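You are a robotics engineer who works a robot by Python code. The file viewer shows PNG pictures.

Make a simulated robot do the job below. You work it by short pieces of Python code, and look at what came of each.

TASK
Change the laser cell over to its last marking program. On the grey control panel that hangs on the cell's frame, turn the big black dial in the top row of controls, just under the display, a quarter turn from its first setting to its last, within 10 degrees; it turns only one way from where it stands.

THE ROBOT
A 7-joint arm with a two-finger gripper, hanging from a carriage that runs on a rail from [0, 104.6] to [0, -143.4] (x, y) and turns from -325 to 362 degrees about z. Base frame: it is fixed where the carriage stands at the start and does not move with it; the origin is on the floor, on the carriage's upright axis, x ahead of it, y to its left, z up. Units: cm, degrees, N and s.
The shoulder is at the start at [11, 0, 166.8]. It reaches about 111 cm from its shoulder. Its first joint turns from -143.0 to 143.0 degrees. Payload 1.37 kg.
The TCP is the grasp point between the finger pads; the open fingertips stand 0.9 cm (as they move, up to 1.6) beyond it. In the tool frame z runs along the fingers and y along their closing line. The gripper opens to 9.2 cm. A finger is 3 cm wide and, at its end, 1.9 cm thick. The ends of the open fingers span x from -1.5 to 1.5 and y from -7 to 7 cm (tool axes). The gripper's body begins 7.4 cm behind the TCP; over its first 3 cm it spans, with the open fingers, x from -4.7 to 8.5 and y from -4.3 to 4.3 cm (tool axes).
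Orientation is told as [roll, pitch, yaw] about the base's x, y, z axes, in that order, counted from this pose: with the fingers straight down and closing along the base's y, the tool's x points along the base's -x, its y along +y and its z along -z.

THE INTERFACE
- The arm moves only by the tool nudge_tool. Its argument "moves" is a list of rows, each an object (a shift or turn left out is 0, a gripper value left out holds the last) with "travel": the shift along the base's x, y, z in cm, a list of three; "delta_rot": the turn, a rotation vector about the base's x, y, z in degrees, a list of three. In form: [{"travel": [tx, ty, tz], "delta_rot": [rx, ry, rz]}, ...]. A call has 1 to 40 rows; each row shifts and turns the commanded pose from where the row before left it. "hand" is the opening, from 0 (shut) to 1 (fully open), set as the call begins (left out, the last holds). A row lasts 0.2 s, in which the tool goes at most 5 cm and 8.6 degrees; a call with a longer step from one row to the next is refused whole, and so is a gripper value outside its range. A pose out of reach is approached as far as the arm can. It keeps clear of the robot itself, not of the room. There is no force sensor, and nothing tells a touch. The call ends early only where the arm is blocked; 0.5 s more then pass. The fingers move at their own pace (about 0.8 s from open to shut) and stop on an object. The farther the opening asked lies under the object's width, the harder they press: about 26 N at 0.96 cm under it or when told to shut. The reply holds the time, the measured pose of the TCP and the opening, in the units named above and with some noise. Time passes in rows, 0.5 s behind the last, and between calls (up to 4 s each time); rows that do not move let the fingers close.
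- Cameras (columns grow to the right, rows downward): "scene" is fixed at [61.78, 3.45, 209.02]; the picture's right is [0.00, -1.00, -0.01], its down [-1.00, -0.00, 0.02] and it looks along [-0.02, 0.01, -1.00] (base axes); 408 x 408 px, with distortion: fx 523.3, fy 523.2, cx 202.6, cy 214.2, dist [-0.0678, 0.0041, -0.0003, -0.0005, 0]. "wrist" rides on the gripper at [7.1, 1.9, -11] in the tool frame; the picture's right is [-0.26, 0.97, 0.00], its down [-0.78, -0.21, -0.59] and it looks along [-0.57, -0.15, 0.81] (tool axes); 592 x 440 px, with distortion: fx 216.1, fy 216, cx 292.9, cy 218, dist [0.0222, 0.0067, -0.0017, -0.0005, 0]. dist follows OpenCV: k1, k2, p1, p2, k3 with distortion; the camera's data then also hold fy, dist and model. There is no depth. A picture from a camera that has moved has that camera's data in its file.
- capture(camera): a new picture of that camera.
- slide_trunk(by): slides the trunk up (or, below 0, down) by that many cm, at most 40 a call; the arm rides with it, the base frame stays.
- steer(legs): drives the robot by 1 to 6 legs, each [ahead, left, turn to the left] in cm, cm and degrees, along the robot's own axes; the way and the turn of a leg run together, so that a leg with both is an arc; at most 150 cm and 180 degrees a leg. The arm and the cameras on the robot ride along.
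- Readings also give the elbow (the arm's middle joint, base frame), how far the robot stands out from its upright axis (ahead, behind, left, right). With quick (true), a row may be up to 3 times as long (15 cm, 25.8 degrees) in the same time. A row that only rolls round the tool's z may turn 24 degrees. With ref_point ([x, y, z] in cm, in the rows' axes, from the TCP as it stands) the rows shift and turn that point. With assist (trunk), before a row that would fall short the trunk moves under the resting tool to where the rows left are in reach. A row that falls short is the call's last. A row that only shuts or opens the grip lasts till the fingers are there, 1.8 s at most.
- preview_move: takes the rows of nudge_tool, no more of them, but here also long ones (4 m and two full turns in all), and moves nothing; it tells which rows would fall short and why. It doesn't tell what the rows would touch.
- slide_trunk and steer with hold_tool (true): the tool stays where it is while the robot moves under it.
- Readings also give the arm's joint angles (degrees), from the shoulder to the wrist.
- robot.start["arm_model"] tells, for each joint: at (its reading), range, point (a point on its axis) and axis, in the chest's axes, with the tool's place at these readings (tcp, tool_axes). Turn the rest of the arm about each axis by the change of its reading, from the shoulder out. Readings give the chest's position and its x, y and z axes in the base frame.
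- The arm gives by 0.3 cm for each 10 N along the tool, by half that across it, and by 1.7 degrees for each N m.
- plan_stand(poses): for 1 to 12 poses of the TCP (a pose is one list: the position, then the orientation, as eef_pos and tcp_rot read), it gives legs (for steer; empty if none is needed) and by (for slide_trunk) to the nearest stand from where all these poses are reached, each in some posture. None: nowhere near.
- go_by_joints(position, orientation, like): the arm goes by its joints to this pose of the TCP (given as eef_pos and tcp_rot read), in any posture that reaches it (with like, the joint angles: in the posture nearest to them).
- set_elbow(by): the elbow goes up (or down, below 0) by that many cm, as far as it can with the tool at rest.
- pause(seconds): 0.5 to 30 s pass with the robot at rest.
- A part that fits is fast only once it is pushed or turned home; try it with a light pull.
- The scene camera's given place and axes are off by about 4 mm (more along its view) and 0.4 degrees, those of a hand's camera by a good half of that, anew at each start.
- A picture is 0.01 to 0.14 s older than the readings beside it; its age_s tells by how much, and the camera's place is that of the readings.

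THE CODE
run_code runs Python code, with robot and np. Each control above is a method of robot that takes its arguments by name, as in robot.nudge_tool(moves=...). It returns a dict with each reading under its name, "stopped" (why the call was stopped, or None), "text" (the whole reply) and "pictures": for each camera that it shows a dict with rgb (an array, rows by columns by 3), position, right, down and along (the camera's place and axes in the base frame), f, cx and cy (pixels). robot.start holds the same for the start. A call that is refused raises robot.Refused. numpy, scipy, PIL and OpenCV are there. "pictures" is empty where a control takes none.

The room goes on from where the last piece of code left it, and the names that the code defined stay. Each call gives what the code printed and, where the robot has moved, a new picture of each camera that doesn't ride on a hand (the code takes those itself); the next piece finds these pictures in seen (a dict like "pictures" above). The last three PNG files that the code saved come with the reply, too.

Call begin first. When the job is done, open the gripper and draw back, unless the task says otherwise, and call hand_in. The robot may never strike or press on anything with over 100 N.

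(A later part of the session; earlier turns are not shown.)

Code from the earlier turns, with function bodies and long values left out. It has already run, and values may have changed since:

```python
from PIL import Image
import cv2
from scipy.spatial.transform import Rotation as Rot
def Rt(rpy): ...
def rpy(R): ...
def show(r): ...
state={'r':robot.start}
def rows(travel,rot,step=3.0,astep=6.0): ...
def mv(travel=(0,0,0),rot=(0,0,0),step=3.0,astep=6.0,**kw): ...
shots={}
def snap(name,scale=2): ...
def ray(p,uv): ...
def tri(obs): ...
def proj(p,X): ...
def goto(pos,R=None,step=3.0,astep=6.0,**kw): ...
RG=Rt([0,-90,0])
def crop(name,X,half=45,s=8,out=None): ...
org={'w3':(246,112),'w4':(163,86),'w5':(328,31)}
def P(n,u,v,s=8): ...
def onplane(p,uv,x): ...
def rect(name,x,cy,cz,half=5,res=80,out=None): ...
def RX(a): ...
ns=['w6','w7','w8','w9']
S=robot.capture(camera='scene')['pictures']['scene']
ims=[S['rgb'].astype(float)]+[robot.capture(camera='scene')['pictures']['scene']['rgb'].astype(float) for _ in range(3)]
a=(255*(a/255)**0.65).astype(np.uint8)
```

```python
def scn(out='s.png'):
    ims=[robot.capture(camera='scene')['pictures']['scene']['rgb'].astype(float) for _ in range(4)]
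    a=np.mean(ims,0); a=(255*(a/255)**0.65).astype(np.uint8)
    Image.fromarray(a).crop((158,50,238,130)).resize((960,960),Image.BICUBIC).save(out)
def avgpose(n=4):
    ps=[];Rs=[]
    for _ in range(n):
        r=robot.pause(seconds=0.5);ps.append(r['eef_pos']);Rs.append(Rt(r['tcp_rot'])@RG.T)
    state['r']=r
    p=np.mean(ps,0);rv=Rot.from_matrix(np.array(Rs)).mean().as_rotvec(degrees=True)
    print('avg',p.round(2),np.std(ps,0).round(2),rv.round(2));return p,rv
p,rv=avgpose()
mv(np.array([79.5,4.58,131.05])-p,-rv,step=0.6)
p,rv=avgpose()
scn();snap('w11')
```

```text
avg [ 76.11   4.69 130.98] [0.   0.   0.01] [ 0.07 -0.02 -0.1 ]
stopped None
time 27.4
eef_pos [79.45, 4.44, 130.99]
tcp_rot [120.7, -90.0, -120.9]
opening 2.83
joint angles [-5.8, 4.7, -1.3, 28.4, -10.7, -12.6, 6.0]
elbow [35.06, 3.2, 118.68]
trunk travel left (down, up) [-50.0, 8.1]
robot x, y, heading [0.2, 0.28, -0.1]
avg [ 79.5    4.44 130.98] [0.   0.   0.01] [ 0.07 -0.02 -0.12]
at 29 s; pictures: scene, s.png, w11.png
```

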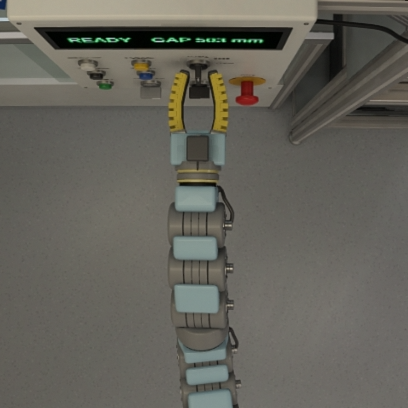

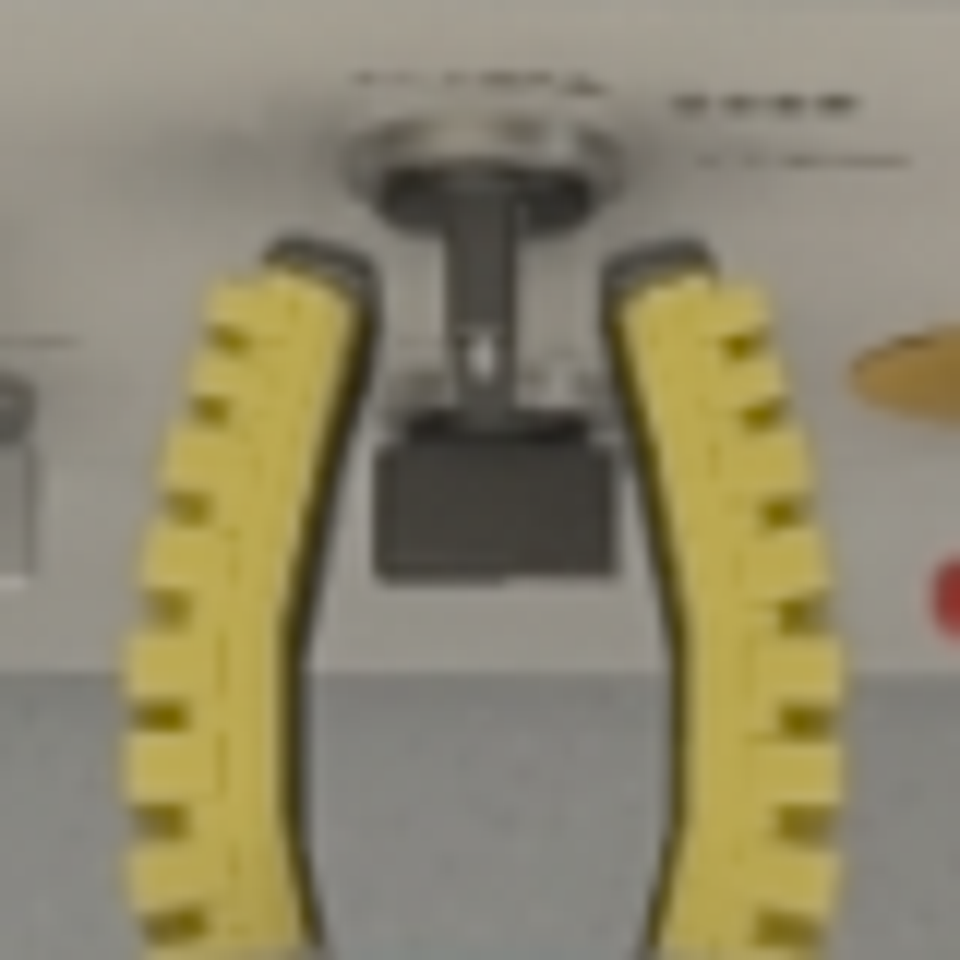

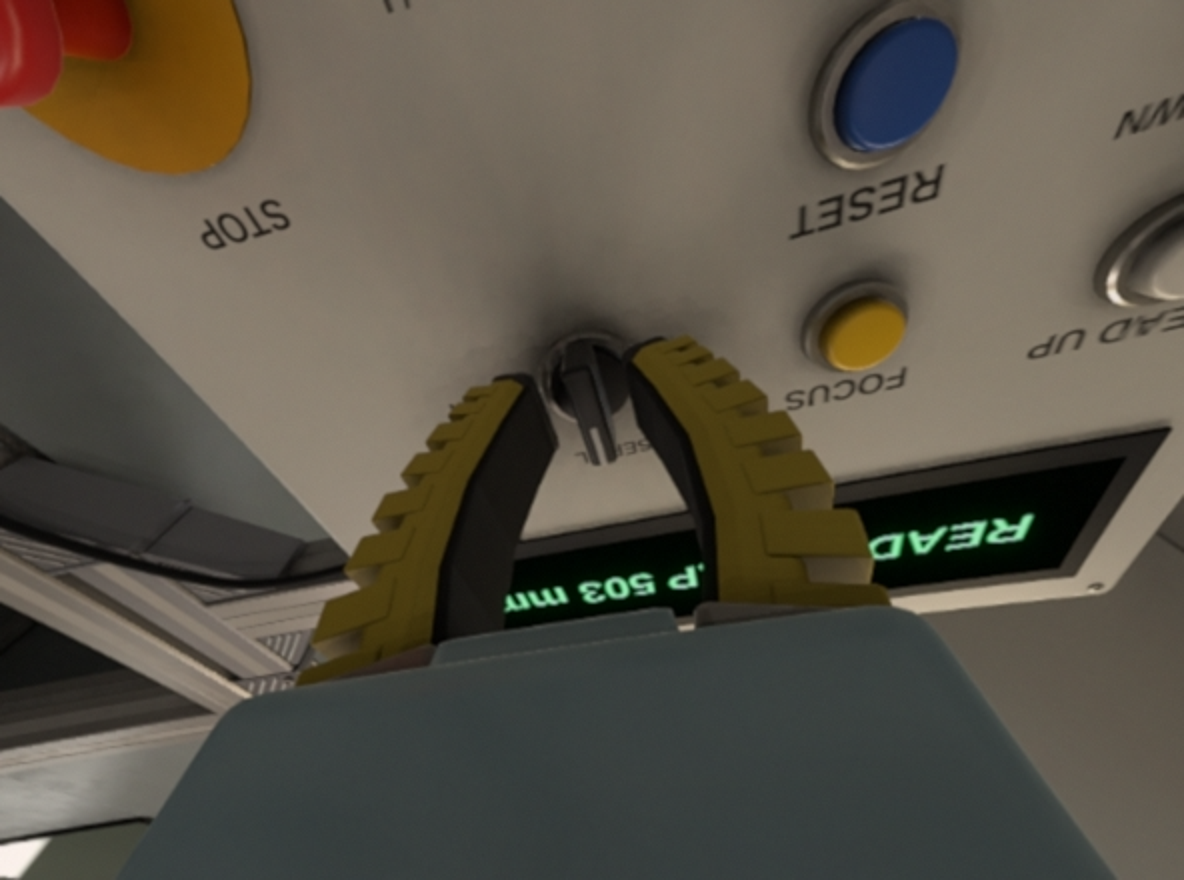

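```python
mv([0.35,0.1,0.05],step=0.3)
r=robot.nudge_tool(moves=[{'travel':[0,0,0]}]*5,hand=0.0);state['r']=r;show(r)
print(robot.preview_move(moves=rows([0,0,0],[92,0,0],astep=4))['text'])
scn();snap('w12')
```

```text
stopped None
time 30.1
eef_pos [80.0, 4.64, 131.09]
tcp_rot [141.5, -89.9, -141.6]
opening 2.83
joint angles [-5.8, 4.9, -1.4, 28.1, -10.9, -12.5, 6.0]
elbow [35.7, 3.44, 118.93]
trunk travel left (down, up) [-50.0, 8.1]
robot x, y, heading [0.2, 0.28, -0.1]
stopped None
time 31.5
eef_pos [79.81, 4.61, 131.11]
tcp_rot [139.3, -89.9, -139.4]
opening 0.25
joint angles [-5.8, 4.9, -1.4, 28.2, -10.9, -12.5, 6.0]
elbow [35.61, 3.43, 118.93]
trunk travel left (down, up) [-50.0, 8.1]
robot x, y, heading [0.2, 0.28, -0.1]
every row is in reach
at 32 s; pictures: scene, s.png, w12.png
```

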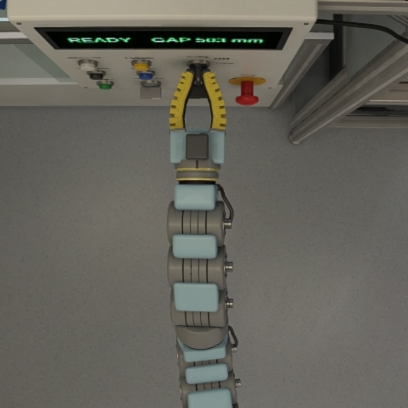

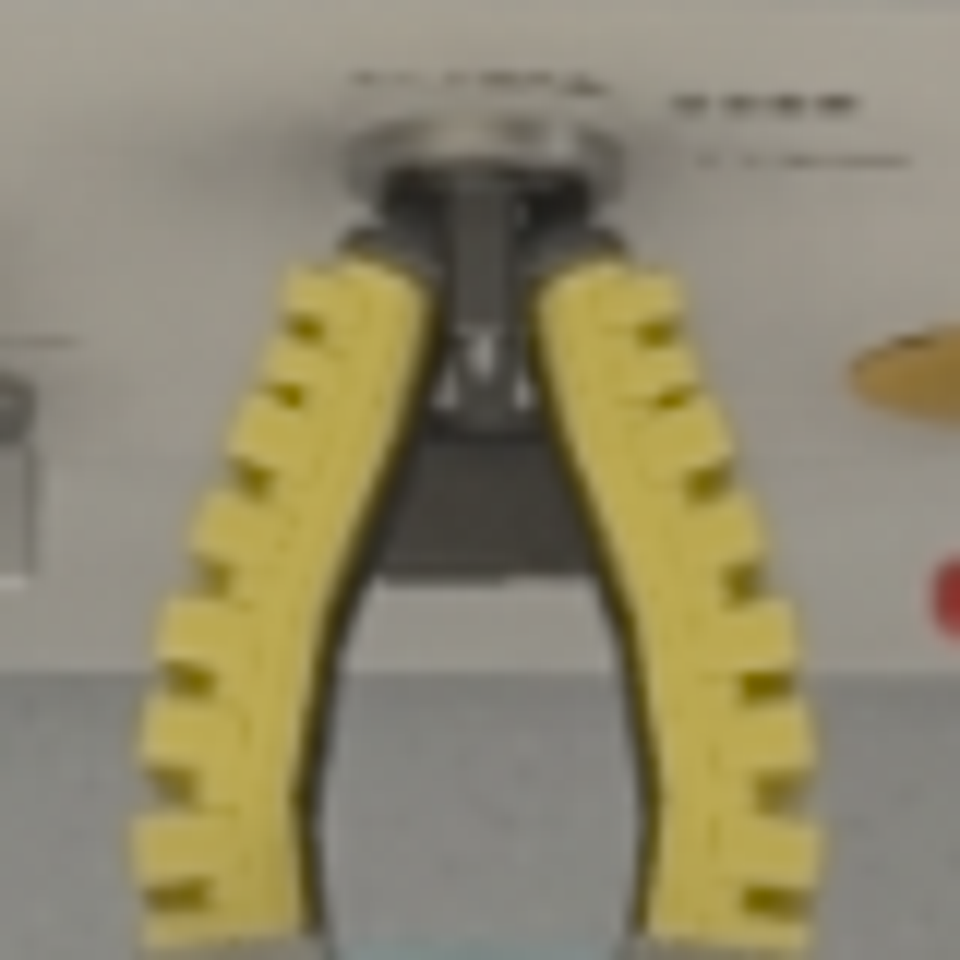

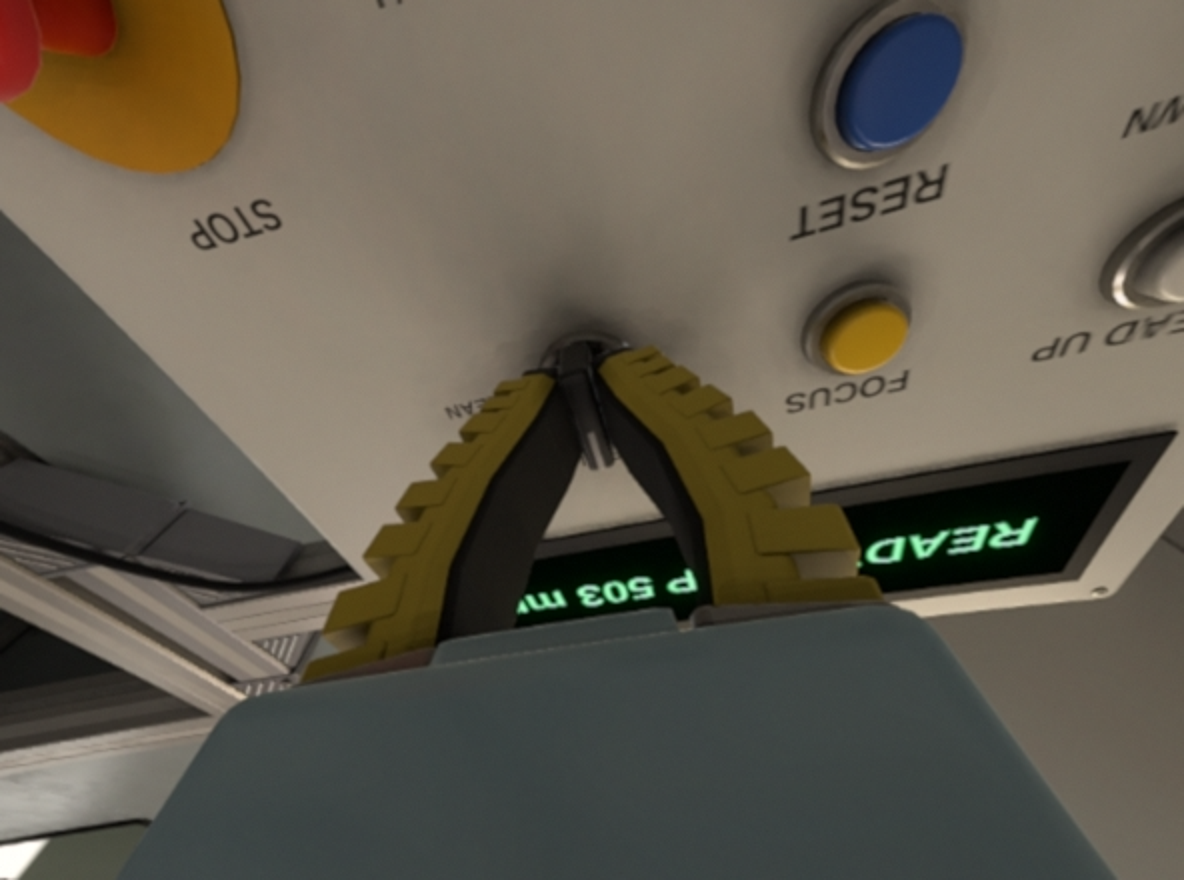

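```python
def roll(r): return Rot.from_matrix(Rt(r['tcp_rot'])@RG.T).as_rotvec(degrees=True).round(1)
r=mv(rot=[45,0,0],astep=3);print(roll(r))
scn();snap('w13')
```

```text
stopped None
time 34.9
eef_pos [79.81, 4.63, 131.12]
tcp_rot [90.3, -45.1, -90.1]
opening 0.25
joint angles [4.6, 4.4, -16.9, 27.7, -5.8, -11.4, 16.8]
elbow [34.75, 9.88, 121.15]
trunk travel left (down, up) [-50.0, 8.1]
robot x, y, heading [0.2, 0.28, -0.1]
[44.9 -0.2  0.2]
at 35 s; pictures: scene, s.png, w13.png
```

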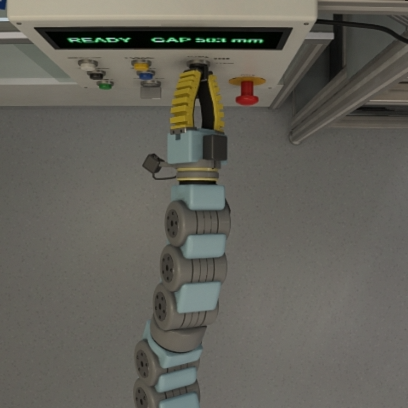

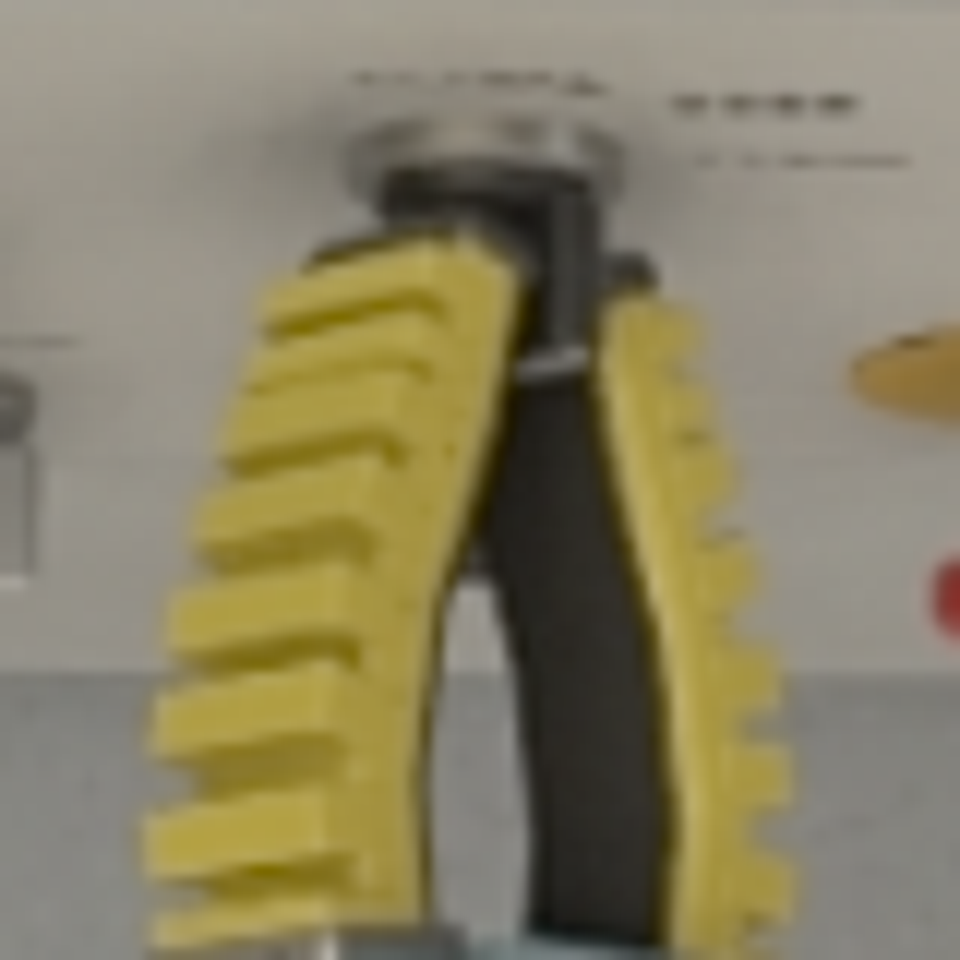

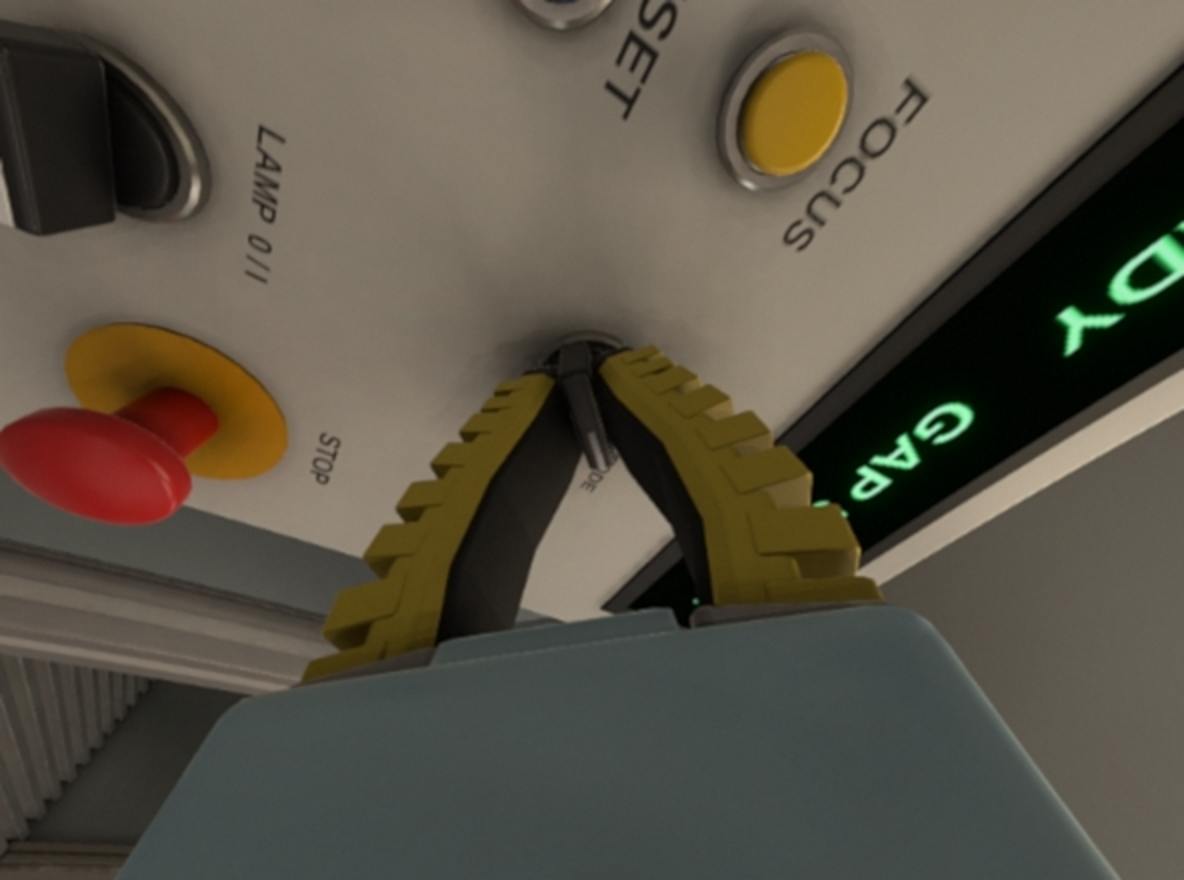

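```python
r=mv(rot=[45.5,0,0],astep=3);print(roll(r))
scn();snap('w14')
```

```text
stopped None
time 38.4
eef_pos [79.81, 4.64, 131.15]
tcp_rot [89.9, 0.2, -89.8]
opening 0.2
joint angles [14.0, 3.1, -29.7, 26.6, -1.0, -11.0, 32.9]
elbow [34.67, 13.54, 125.05]
trunk travel left (down, up) [-50.0, 8.1]
robot x, y, heading [0.2, 0.28, -0.1]
[90.2  0.2  0.1]
at 38 s; pictures: scene, s.png, w14.png
```

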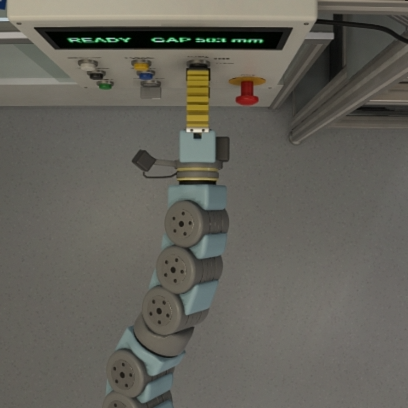

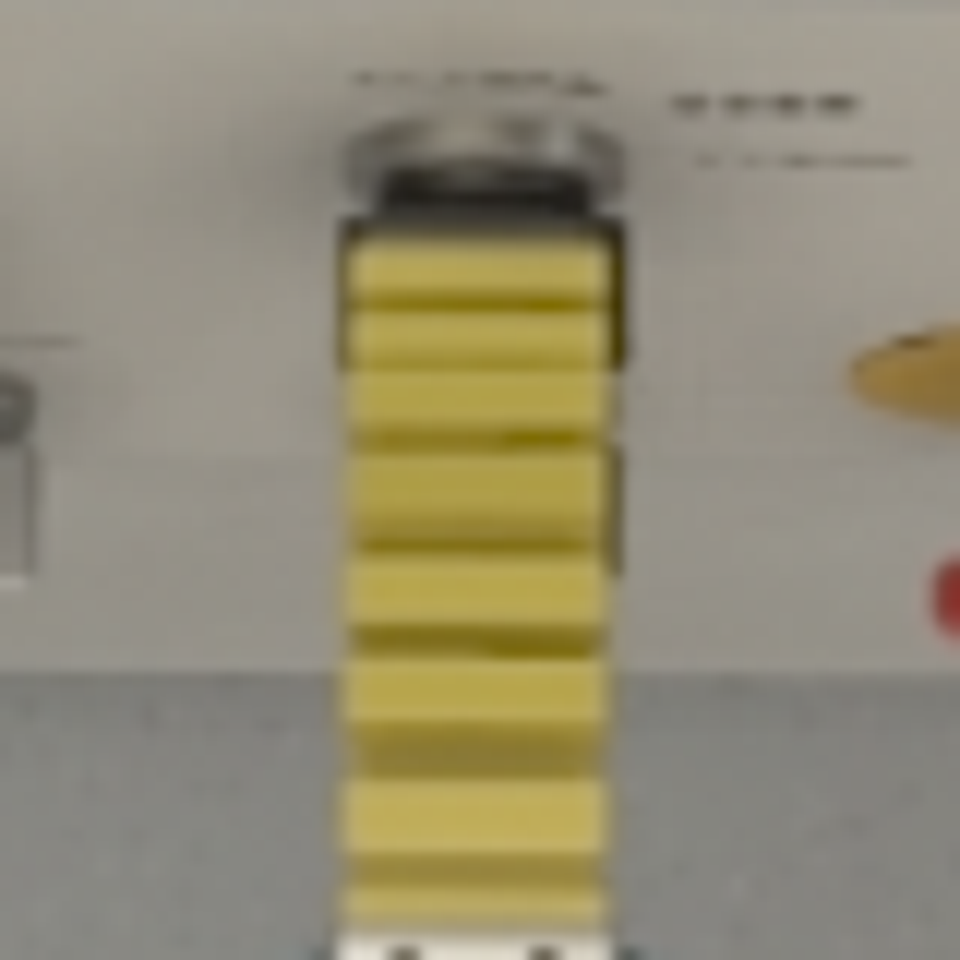

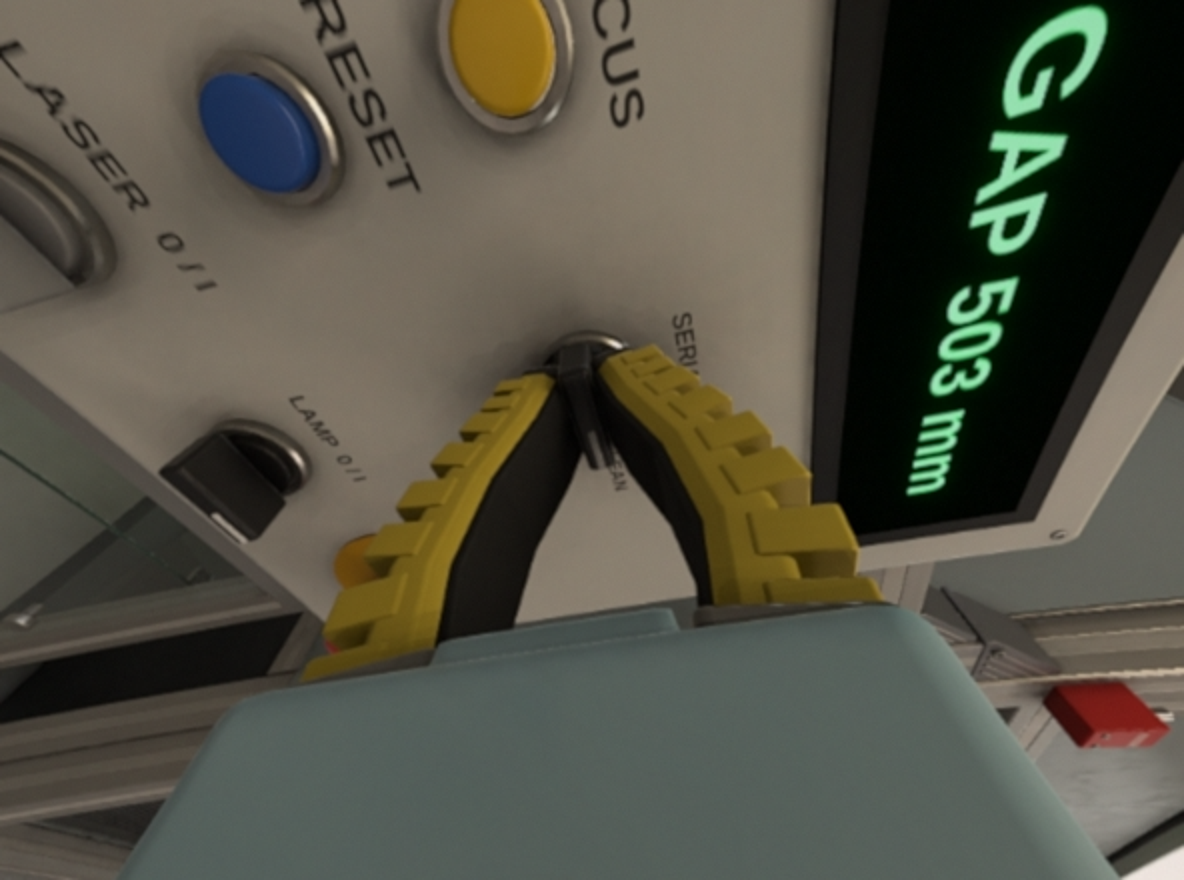

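```python
r=robot.nudge_tool(moves=[{'travel':[0,0,0]}]*6,hand=0.32);state['r']=r;show(r)
assert r['opening']>2.3
mv([-7,0,0],step=1.0)
robot.pause(seconds=2)
snap('w15')
im=rect('w15',79.3,4.6,131.05,5,90,'r.png')
scn()
```

```text
stopped None
time 40.0
eef_pos [79.88, 4.58, 131.07]
tcp_rot [90.0, 0.2, -89.8]
opening 3.0
joint angles [14.2, 3.1, -29.6, 26.5, -0.9, -11.0, 32.9]
elbow [34.67, 13.54, 125.05]
trunk travel left (down, up) [-50.0, 8.1]
robot x, y, heading [0.2, 0.28, -0.1]
stopped None
time 41.9
eef_pos [72.91, 4.65, 131.18]
tcp_rot [90.0, 0.2, -89.8]
opening 3.0
joint angles [2.8, 0.5, -30.1, 31.6, 0.3, -13.3, 29.9]
elbow [28.69, 15.84, 124.6]
trunk travel left (down, up) [-50.0, 8.1]
robot x, y, heading [0.2, 0.28, -0.1]
at 44 s; pictures: scene, w15.png, r.png, s.png
```

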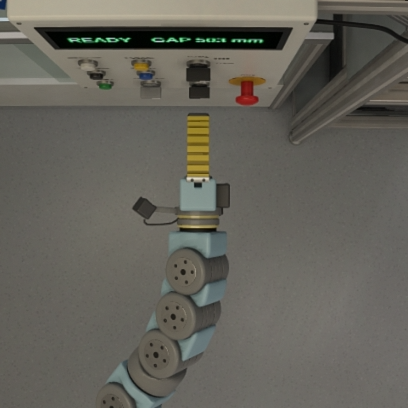

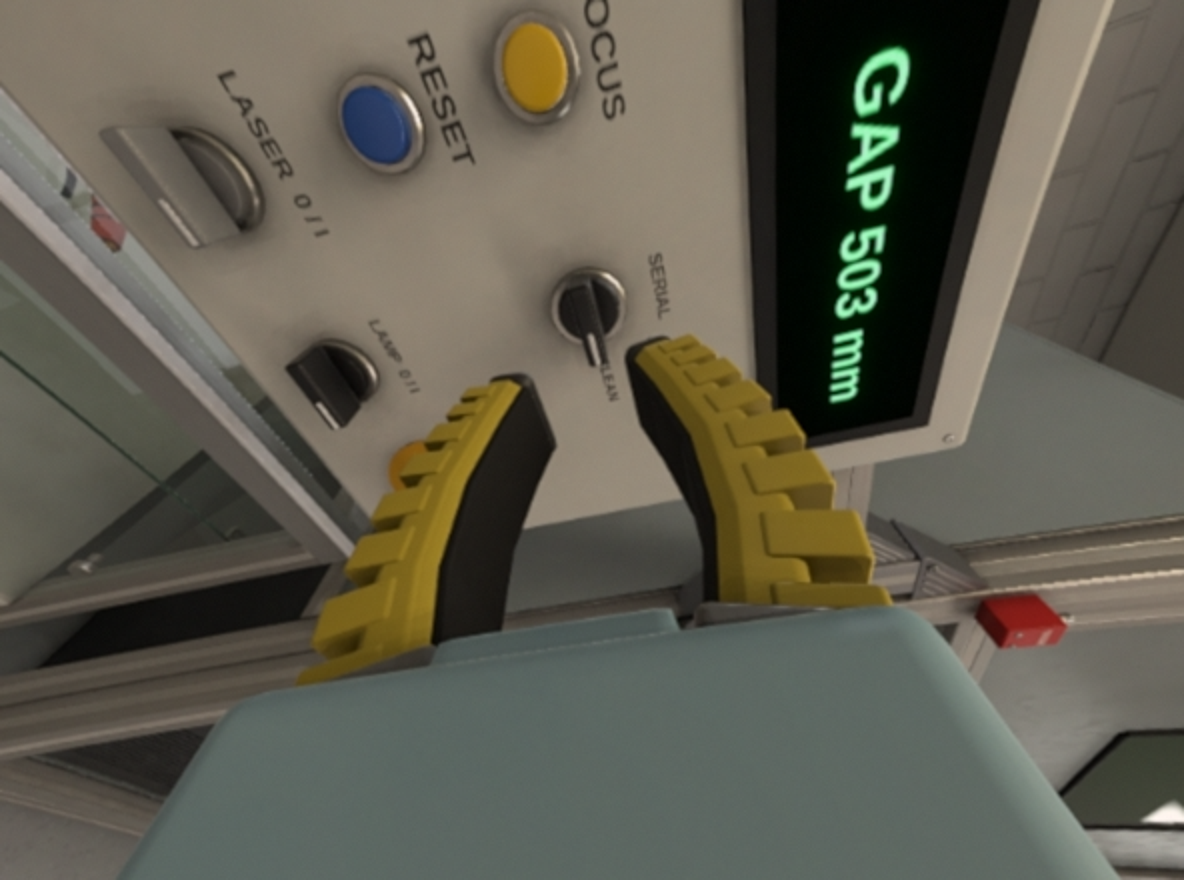

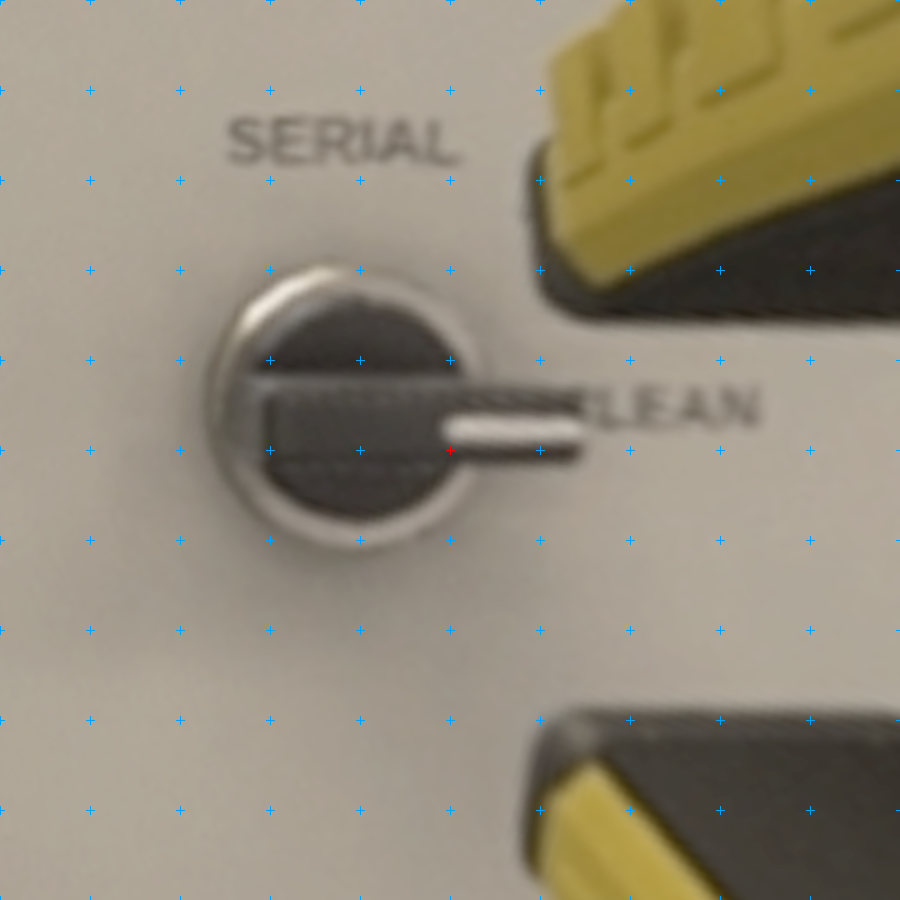

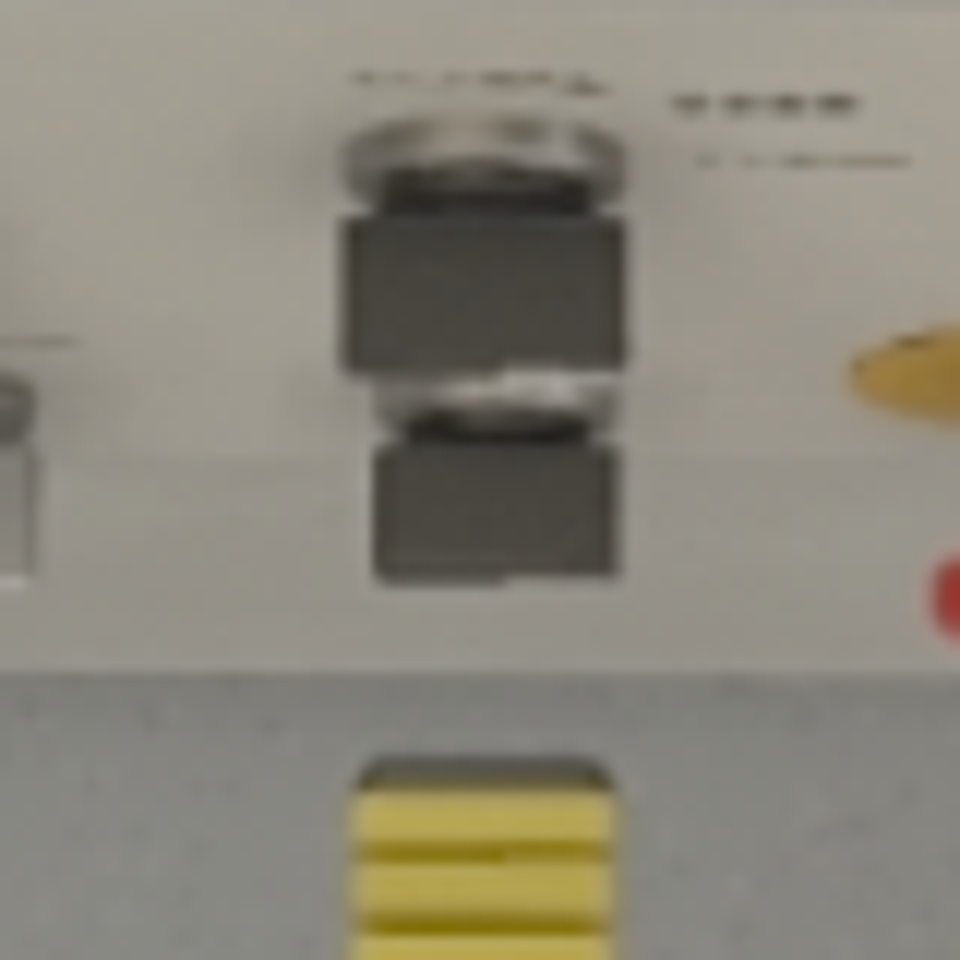

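```python
mv([-6,0,0],step=2)
goto([62,4.6,126],RG,hand=1.0)
robot.pause(seconds=3)
snap('w16')
Image.fromarray(np.hstack([rect('w1',82.3,8.5,131,19,18),rect('w16',82.3,8.5,131,19,18)])).save('r.png')
```

```text
stopped None
time 44.9
eef_pos [66.76, 4.67, 131.09]
tcp_rot [90.0, 0.2, -89.8]
opening 3.0
joint angles [-8.1, -1.7, -28.6, 35.4, -0.1, -14.1, 33.5]
elbow [23.49, 15.94, 123.59]
trunk travel left (down, up) [-50.0, 8.1]
robot x, y, heading [0.2, 0.28, -0.1]
stopped None
time 48.5
eef_pos [62.15, 4.69, 125.91]
tcp_rot [154.3, -89.6, -154.6]
opening 9.21
joint angles [-11.8, -5.6, -0.3, 35.1, -20.8, -11.7, 16.8]
elbow [17.41, 1.49, 114.54]
trunk travel left (down, up) [-50.0, 8.1]
robot x, y, heading [0.2, 0.28, -0.1]
at 52 s; pictures: scene, w16.png, r.png
```

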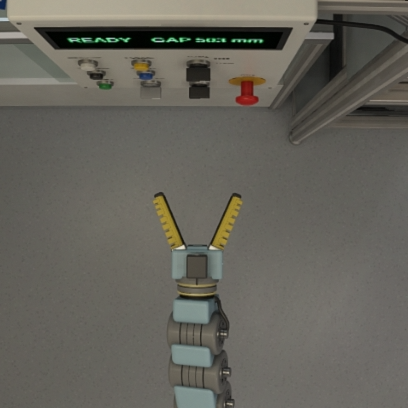

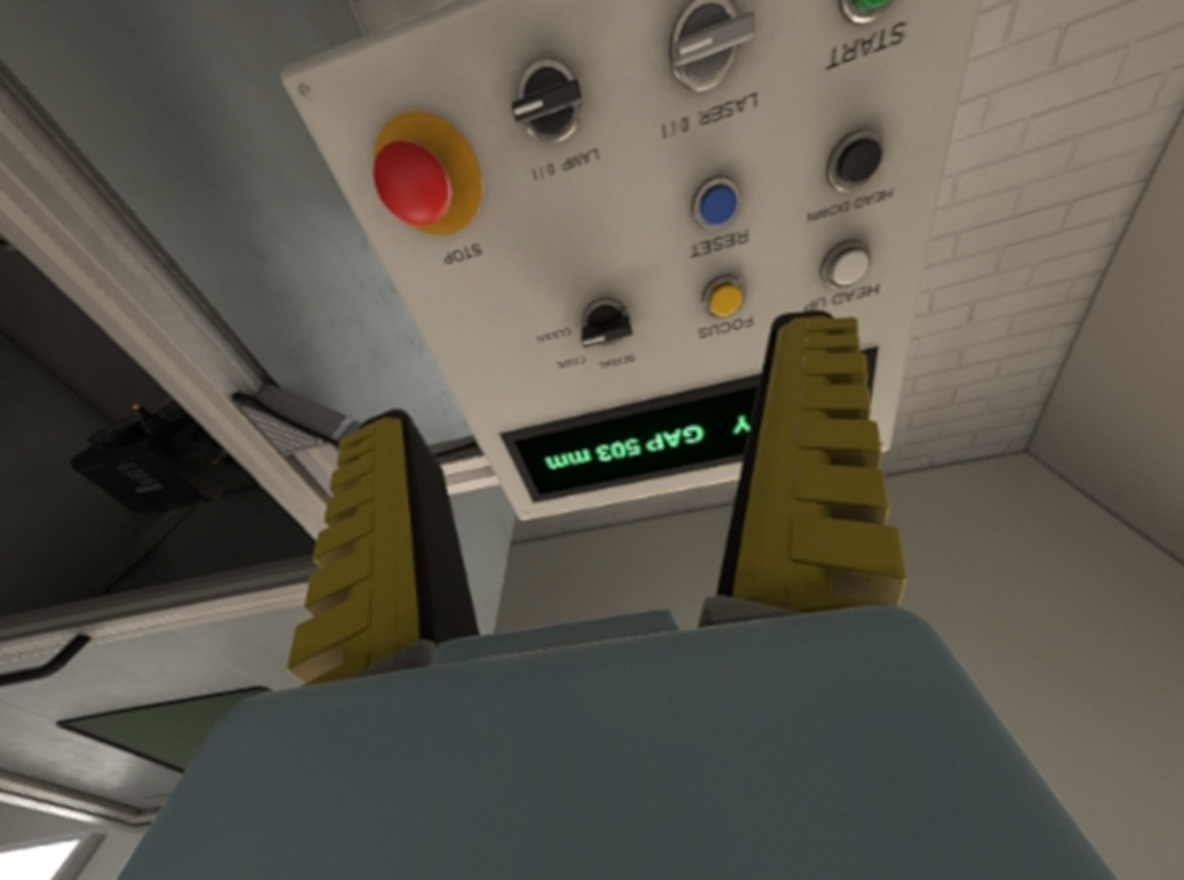

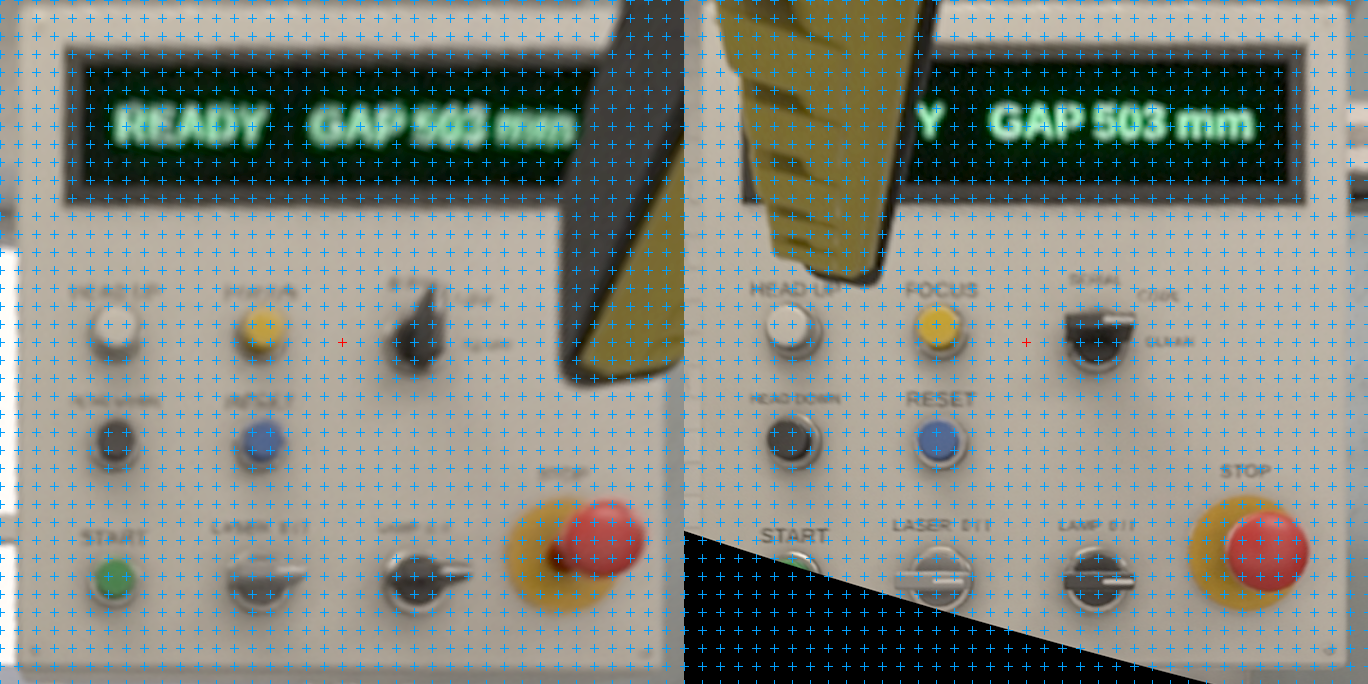

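Request:
hand_in()

```text
Handed in.
```

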